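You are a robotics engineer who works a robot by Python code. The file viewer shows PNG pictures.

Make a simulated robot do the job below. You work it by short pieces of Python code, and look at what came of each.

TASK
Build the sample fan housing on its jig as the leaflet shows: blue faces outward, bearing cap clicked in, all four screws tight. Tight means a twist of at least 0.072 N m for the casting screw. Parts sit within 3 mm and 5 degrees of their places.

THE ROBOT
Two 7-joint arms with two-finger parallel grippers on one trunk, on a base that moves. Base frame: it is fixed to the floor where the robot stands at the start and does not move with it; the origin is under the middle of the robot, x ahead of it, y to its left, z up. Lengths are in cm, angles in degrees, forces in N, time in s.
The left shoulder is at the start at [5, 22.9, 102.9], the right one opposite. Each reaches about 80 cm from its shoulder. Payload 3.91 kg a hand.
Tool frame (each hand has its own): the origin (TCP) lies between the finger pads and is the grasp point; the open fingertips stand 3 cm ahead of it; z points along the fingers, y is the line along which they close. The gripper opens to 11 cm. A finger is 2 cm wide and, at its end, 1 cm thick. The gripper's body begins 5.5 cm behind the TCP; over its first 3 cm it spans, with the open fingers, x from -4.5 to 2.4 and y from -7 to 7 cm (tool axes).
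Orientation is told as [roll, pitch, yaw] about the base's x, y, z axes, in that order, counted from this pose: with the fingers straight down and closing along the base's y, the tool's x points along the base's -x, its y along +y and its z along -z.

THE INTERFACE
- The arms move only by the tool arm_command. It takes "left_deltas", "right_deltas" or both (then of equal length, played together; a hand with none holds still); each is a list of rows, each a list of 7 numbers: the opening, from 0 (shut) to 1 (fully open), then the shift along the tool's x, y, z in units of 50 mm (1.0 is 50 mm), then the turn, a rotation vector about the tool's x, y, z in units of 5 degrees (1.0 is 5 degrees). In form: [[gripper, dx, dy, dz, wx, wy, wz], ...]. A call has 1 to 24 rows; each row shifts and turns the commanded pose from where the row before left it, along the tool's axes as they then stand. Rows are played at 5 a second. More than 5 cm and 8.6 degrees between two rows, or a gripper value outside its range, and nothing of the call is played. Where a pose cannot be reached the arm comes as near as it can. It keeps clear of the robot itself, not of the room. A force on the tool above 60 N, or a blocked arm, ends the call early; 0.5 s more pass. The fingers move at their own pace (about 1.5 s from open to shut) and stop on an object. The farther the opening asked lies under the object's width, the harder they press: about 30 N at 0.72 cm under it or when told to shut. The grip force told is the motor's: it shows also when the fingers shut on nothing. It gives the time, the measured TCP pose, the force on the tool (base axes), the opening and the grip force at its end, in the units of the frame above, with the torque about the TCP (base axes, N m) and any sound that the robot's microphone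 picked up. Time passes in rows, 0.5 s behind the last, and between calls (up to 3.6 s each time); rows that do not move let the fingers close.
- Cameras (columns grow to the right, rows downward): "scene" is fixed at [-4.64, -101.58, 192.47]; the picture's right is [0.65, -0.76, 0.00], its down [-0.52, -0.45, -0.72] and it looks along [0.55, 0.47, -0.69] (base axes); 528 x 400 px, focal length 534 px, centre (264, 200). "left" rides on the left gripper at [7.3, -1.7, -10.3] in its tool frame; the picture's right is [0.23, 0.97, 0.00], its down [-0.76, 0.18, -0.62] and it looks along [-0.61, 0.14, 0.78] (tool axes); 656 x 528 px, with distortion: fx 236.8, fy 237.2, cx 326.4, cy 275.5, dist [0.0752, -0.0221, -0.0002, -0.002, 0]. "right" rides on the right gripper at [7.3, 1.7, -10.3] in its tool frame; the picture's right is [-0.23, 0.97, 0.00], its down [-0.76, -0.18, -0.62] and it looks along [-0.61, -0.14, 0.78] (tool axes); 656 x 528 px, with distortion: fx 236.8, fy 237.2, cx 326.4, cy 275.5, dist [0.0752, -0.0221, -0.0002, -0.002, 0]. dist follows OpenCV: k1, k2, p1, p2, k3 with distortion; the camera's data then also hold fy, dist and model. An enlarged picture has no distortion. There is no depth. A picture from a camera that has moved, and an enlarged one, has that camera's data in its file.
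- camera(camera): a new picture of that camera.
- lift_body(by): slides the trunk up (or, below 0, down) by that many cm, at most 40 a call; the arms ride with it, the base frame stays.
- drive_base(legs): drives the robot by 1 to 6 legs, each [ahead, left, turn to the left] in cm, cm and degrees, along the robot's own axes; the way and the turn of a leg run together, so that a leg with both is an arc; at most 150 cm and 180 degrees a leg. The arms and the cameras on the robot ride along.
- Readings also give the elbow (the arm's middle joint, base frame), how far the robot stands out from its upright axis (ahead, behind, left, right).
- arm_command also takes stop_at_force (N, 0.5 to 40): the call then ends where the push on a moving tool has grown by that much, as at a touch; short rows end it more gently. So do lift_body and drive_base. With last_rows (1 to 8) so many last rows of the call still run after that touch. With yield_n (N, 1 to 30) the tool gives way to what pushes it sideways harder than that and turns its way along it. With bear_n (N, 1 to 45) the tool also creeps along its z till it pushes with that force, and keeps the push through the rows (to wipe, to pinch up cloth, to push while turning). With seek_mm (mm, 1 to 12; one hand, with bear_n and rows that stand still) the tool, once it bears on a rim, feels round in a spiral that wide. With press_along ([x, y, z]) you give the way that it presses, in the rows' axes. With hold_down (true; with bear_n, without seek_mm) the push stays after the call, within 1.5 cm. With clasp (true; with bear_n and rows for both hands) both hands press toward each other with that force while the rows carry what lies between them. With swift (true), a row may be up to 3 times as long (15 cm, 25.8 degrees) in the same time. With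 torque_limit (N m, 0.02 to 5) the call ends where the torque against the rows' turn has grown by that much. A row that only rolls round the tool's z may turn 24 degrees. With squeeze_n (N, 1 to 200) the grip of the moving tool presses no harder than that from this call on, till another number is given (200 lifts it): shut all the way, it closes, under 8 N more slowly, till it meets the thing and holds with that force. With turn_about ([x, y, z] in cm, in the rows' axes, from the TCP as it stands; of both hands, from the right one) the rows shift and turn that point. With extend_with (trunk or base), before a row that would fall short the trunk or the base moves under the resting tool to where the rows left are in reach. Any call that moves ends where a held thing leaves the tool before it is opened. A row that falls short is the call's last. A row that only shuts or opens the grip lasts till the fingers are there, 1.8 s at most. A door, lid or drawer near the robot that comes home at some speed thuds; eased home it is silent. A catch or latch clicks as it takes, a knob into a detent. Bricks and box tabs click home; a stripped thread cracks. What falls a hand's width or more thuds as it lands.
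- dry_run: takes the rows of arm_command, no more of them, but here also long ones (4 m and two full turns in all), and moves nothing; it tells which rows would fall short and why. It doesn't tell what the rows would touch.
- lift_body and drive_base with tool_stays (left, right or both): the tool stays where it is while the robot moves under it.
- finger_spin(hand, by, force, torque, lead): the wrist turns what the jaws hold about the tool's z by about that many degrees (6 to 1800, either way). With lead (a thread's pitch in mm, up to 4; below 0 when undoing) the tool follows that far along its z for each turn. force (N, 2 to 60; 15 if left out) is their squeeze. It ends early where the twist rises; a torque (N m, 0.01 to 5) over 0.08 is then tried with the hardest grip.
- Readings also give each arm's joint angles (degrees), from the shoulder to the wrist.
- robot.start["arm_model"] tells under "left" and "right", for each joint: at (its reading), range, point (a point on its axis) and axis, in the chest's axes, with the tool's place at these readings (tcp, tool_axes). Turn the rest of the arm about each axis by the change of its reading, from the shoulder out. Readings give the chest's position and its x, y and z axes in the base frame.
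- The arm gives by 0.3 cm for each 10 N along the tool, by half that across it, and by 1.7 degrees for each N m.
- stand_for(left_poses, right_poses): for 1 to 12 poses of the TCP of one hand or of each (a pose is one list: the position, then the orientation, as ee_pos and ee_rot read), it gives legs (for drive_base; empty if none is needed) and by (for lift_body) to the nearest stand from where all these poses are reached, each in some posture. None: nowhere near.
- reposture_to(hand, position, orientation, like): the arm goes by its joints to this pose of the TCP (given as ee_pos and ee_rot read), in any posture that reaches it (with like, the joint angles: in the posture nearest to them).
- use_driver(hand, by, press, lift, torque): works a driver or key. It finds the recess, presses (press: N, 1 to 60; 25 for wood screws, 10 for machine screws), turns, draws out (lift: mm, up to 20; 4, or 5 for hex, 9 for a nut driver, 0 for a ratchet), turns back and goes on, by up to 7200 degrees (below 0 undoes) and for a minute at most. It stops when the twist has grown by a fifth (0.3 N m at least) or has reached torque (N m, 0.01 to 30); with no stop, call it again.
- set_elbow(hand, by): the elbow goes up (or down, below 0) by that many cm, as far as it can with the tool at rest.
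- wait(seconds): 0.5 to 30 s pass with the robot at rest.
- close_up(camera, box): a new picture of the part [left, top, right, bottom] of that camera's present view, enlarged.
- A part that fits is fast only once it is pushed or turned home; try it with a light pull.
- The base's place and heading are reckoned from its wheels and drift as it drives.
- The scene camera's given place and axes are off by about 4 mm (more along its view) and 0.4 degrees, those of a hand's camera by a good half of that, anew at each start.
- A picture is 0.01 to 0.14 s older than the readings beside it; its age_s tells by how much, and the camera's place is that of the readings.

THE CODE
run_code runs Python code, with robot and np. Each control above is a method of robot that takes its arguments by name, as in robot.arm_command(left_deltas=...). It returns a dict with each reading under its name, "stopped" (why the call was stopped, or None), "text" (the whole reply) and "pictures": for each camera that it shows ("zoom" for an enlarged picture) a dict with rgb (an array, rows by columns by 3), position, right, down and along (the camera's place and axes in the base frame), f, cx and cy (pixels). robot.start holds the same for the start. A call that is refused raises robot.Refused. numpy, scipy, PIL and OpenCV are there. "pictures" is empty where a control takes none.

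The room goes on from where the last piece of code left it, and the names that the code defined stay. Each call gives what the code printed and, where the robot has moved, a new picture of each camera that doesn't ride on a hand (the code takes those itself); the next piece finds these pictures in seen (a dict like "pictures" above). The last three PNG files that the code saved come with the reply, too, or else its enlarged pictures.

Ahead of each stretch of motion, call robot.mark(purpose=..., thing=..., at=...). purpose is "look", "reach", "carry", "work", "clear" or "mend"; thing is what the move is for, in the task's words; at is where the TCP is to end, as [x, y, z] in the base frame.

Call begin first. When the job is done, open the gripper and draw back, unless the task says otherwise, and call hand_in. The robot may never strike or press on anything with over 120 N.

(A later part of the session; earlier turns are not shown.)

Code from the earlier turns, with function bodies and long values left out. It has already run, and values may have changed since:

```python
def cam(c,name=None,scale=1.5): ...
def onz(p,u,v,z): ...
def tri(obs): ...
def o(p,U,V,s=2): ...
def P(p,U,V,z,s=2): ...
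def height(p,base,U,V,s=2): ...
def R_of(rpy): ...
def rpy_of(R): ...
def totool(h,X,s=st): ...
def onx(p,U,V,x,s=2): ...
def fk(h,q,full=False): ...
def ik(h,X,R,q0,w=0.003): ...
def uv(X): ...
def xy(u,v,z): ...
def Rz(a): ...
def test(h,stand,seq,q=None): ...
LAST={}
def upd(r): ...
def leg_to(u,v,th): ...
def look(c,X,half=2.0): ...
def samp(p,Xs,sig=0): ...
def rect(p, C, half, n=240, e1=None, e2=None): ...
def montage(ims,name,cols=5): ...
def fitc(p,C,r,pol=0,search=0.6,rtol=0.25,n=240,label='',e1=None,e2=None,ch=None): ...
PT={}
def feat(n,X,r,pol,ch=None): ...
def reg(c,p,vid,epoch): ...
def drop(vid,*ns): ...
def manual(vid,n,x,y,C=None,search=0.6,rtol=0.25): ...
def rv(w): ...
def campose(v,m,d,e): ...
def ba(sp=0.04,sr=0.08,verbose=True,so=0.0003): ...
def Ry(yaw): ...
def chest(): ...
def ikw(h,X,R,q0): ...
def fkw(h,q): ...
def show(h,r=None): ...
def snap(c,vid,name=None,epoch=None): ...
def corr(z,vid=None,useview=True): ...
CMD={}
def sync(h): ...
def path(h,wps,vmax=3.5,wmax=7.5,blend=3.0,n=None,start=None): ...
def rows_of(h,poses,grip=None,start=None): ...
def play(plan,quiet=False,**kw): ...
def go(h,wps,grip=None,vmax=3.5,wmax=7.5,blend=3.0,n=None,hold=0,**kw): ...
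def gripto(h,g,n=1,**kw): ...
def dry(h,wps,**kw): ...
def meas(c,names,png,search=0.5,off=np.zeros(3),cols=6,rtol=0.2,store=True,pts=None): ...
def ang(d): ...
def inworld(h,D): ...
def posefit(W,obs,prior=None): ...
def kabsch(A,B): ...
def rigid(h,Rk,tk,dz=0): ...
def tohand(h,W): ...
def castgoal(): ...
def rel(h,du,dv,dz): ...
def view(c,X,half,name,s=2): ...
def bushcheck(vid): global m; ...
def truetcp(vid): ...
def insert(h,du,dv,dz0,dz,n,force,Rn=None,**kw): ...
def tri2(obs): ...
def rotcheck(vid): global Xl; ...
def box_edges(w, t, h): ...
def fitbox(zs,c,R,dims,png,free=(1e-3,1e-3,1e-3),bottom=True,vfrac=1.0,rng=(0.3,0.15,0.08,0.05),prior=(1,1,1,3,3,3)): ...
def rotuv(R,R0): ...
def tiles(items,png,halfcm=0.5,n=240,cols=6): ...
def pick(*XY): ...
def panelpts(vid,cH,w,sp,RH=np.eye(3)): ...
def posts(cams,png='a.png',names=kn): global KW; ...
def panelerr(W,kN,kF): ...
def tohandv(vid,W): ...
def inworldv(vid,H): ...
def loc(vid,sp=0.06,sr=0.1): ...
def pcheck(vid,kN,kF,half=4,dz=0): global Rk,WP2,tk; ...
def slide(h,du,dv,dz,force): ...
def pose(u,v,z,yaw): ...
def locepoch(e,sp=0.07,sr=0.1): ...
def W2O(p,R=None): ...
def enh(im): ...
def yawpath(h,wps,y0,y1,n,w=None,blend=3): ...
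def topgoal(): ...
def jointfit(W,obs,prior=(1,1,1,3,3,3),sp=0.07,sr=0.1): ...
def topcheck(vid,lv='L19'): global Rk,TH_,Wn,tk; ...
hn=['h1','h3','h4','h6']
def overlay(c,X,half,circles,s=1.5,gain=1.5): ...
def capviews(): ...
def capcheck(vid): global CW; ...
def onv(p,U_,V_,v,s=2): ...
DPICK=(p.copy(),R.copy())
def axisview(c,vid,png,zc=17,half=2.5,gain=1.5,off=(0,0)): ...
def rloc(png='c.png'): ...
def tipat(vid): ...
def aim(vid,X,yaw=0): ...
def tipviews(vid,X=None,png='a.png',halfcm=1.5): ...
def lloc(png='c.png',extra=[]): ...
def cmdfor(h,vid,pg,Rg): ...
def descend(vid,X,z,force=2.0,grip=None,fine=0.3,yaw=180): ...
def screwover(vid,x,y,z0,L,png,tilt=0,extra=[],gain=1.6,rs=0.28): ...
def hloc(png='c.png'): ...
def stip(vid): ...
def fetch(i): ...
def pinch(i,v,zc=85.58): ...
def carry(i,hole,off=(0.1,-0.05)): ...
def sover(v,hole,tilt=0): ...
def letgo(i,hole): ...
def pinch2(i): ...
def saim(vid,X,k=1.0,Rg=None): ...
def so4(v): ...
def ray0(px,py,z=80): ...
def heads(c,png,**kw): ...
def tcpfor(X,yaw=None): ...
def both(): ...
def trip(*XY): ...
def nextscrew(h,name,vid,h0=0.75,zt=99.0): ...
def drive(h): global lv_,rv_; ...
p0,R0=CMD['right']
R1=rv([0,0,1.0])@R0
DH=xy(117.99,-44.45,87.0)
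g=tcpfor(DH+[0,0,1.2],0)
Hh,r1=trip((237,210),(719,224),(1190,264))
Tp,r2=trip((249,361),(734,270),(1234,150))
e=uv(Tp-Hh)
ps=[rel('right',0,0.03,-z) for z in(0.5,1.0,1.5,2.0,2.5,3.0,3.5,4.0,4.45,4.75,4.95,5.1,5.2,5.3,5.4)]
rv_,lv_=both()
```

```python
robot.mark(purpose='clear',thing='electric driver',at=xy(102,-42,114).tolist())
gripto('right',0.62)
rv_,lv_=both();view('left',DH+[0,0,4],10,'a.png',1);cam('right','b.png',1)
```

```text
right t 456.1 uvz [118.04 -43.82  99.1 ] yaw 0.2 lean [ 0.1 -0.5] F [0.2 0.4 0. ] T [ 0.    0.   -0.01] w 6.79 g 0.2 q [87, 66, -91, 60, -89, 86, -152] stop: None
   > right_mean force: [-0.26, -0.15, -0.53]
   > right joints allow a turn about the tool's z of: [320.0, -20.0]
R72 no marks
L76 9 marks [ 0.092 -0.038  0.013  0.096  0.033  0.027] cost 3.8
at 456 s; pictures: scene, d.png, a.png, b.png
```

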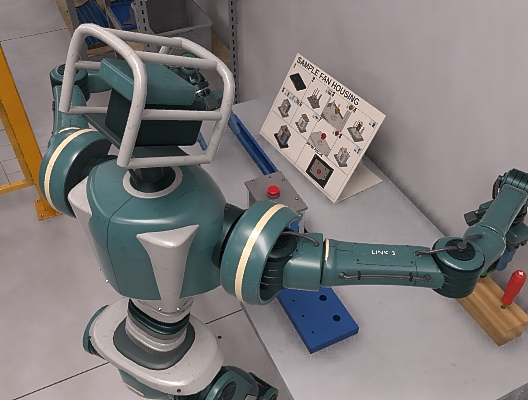

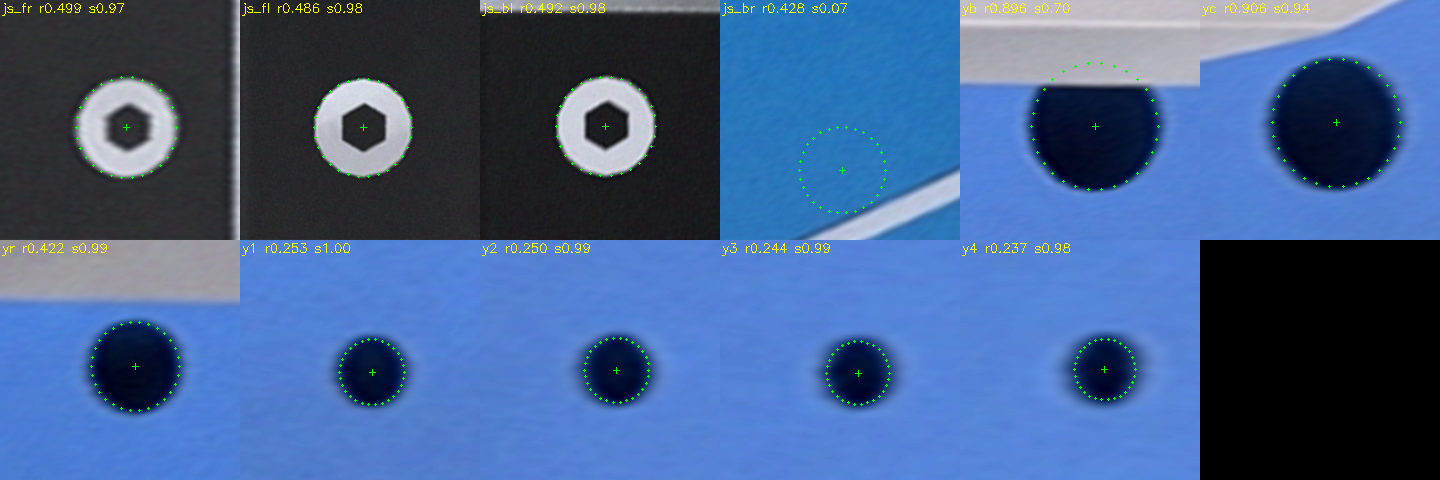

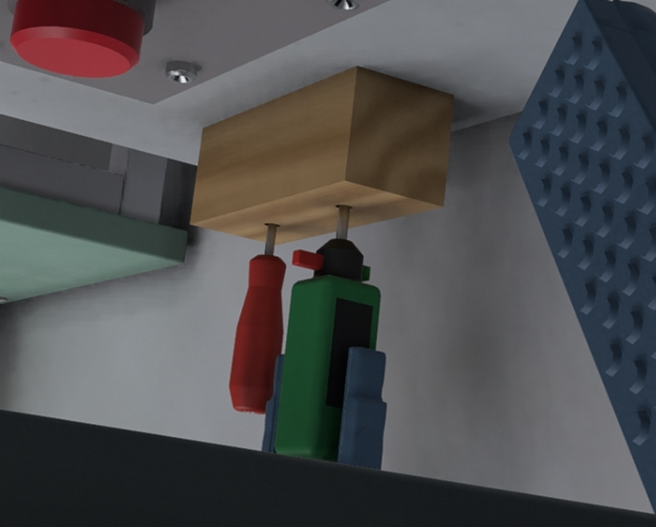

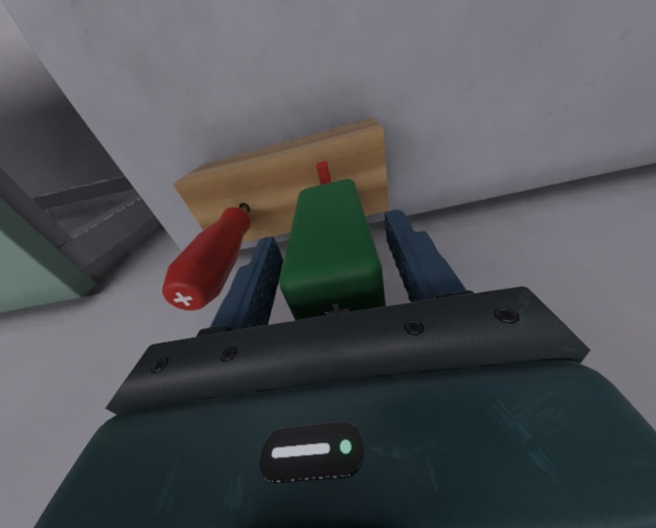

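```python
p0=CMD['right'][0]
pr=path('right',[(p0+[0,0,13],None),(xy(100,-38,114),Ry(20))],vmax=3.0,blend=4)
pl=path('left',[(xy(72,25,111),None)],n=len(pr))
play({'right':(pr,None),'left':(pl,None)})
rv_,lv_=both()
view('left',xy(83.5,-3,88),13,'a.png',2);view('right',xy(83.5,-3,88),14,'b.png',2);cam('right','c.png')
```

```text
right t 459.2 uvz [ 99.99 -38.28 114.05] yaw 19.9 lean [0.06 0.13] F [-0.9 -0.  -0.5] T [ 0.04  0.01 -0.02] w 6.79 g 0.1 q [102, 81, -80, 109, -81, 110, -136] stop: None
   > left joints allow a turn about the tool's z of: [270.0, -100.0]
   > right joints allow a turn about the tool's z of: [300.0, -30.0]
left t 459.2 uvz [ 72.17  25.22 110.94] yaw -75.2 lean [  9.5  -35.58] F [0.5 0.  0.7] T [ 0.   -0.01  0.01] w 9.92 g 0.1 q [100, 53, -98, 73, -44, 92, 91] stop: None
   > left joints allow a turn about the tool's z of: [270.0, -100.0]
   > right joints allow a turn about the tool's z of: [300.0, -30.0]
R73 2 marks [ 0.     0.143 -0.011 -0.01   0.064  0.011] cost 2.9
L77 9 marks [0.069 0.015 0.058 0.071 0.068 0.012] cost 3.7
at 459 s; pictures: scene, a.png, b.png, c.png
```

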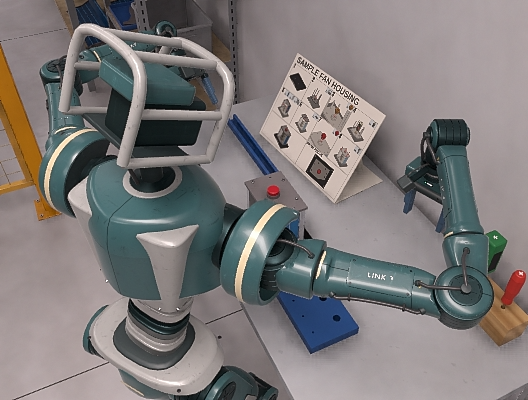

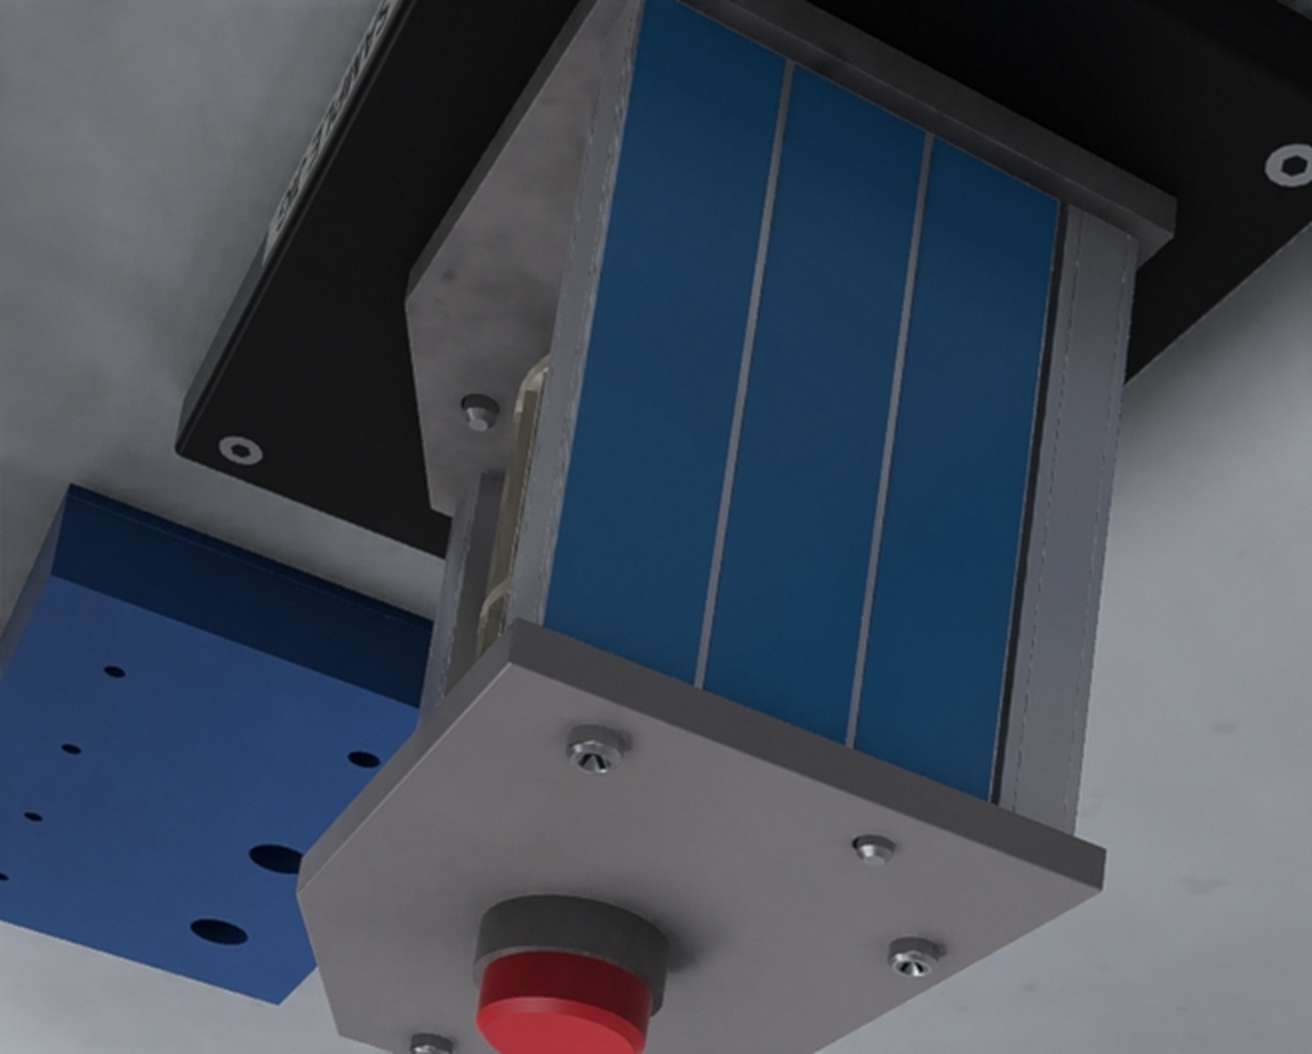

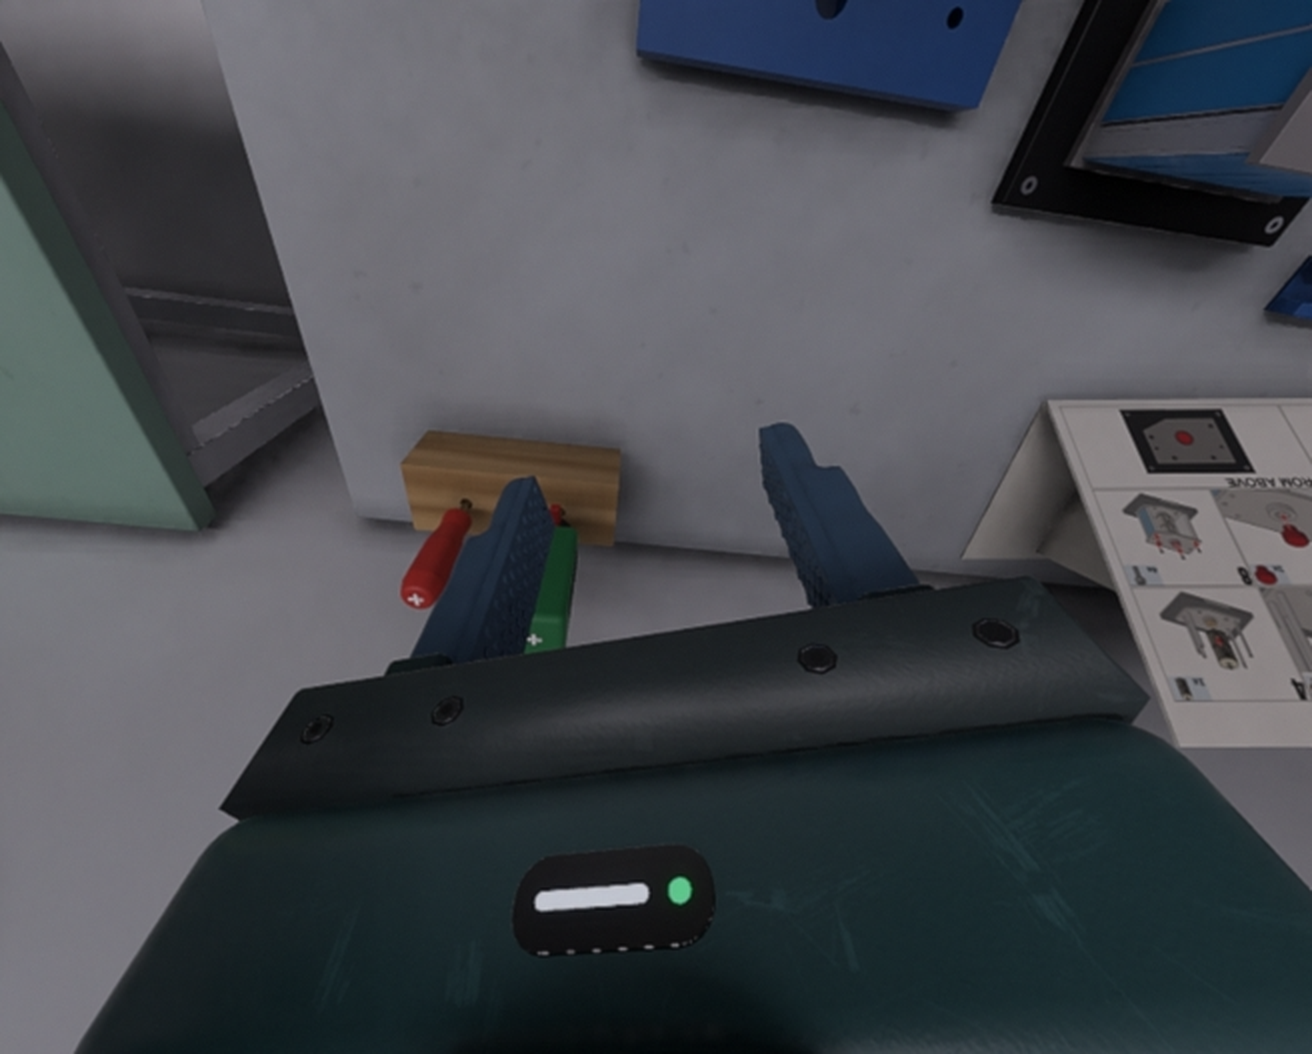

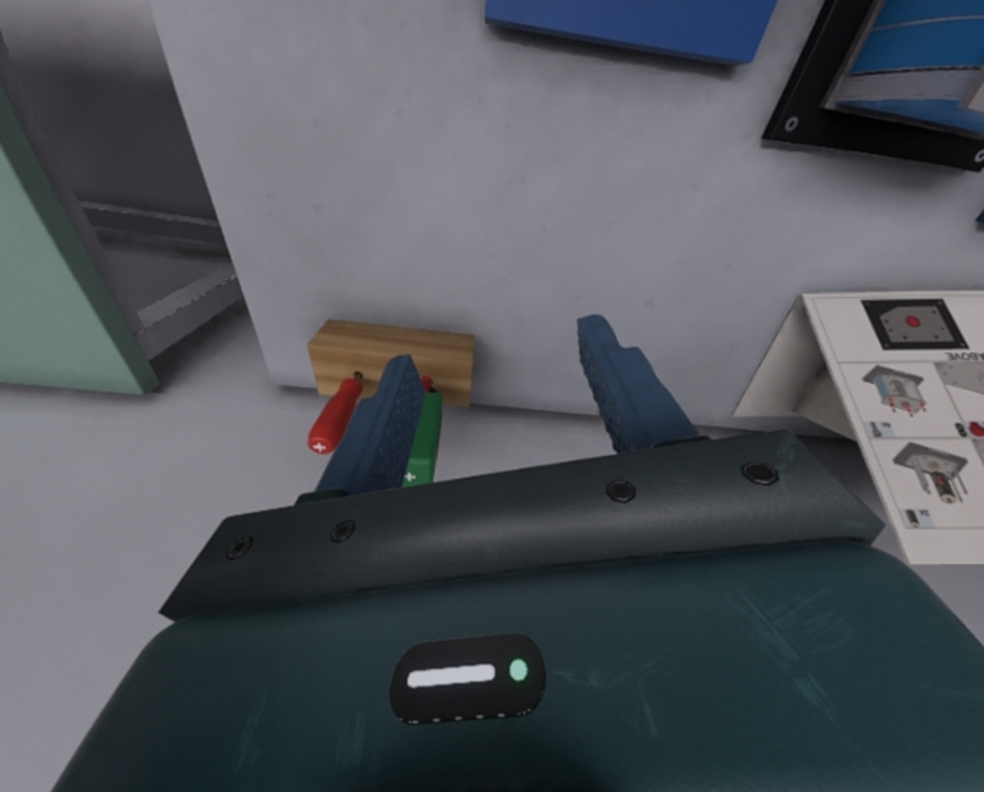

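```python
tiles([(c,h,PT[h]+xy(0.03,0.05,0.4)) for c in('left','scene') for h in hn],'a.png',halfcm=1.0,n=320,cols=4)
view('scene',xy(83.5,-1,95),6,'b.png',2);view('left',DH+[0,0,6],12,'c.png',1)
```

```text
at 459 s; pictures: a.png, b.png, c.png
```

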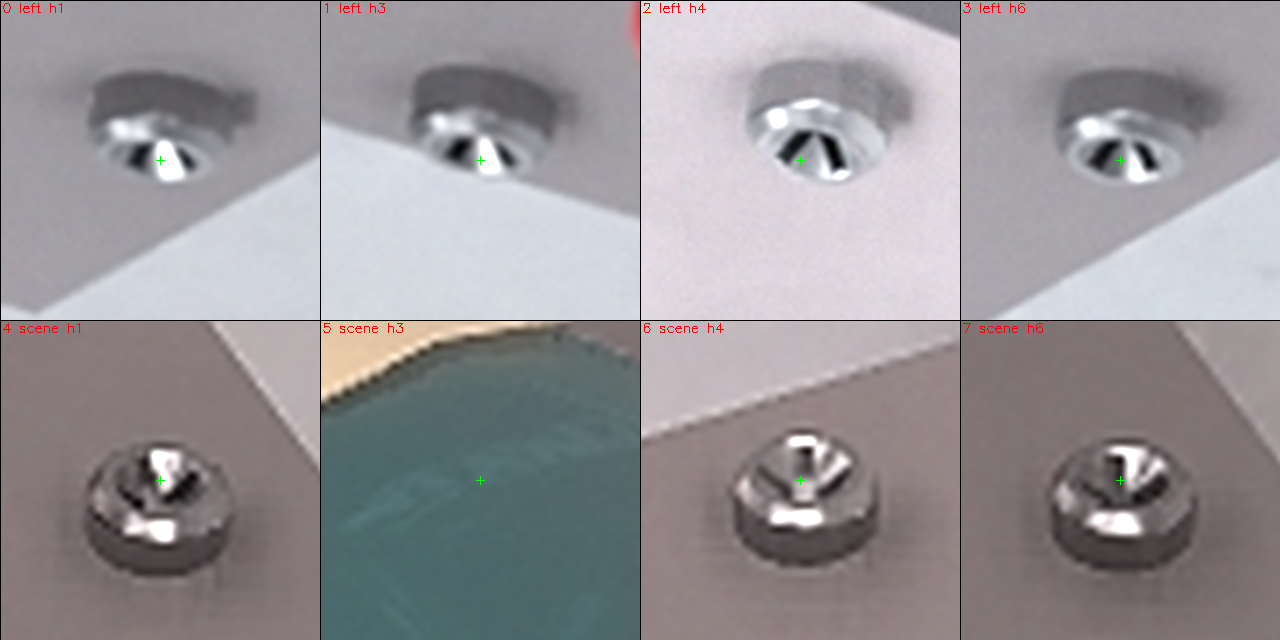

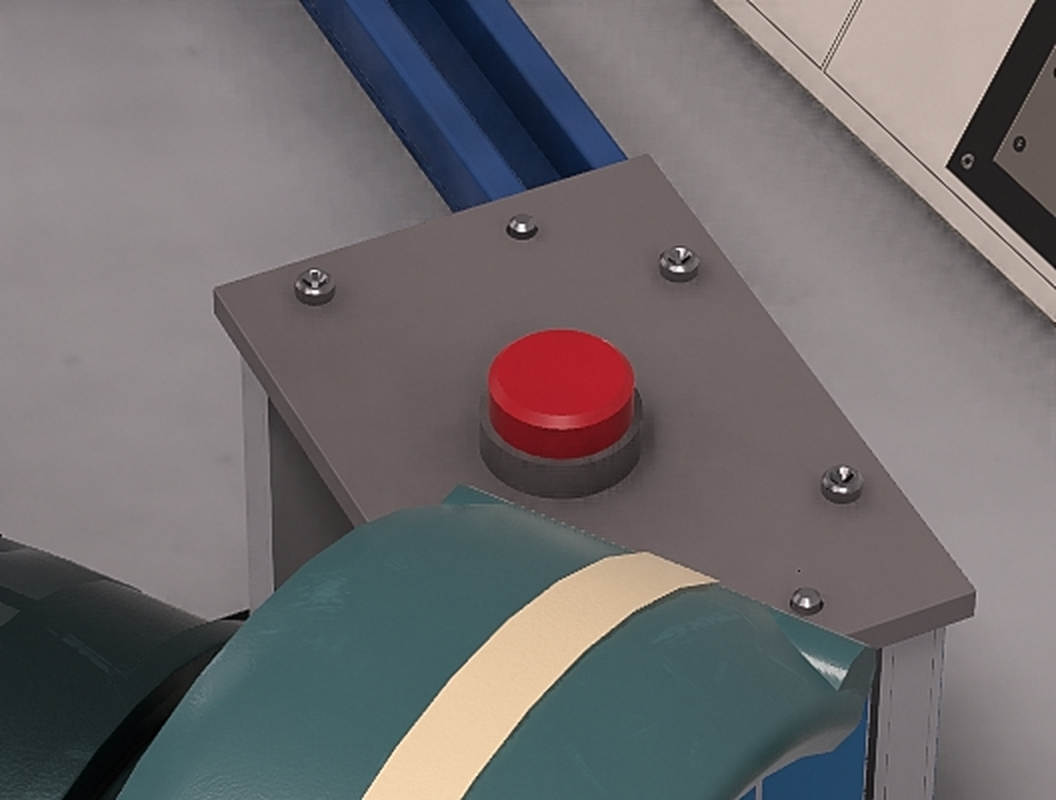

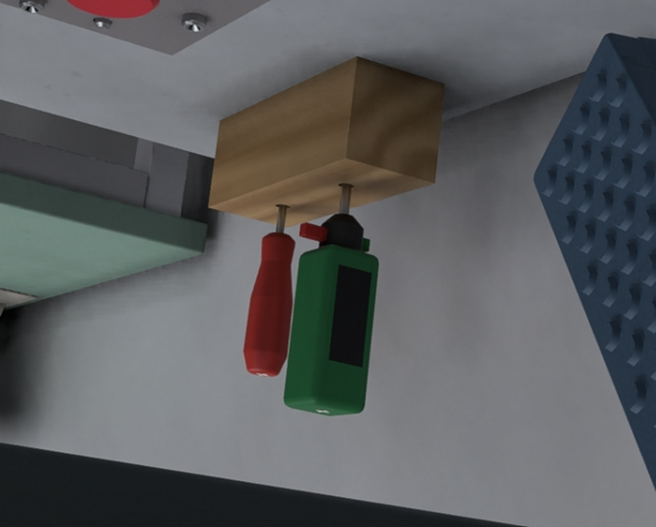

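Request:
hand_in()

```text
Handed in.
```

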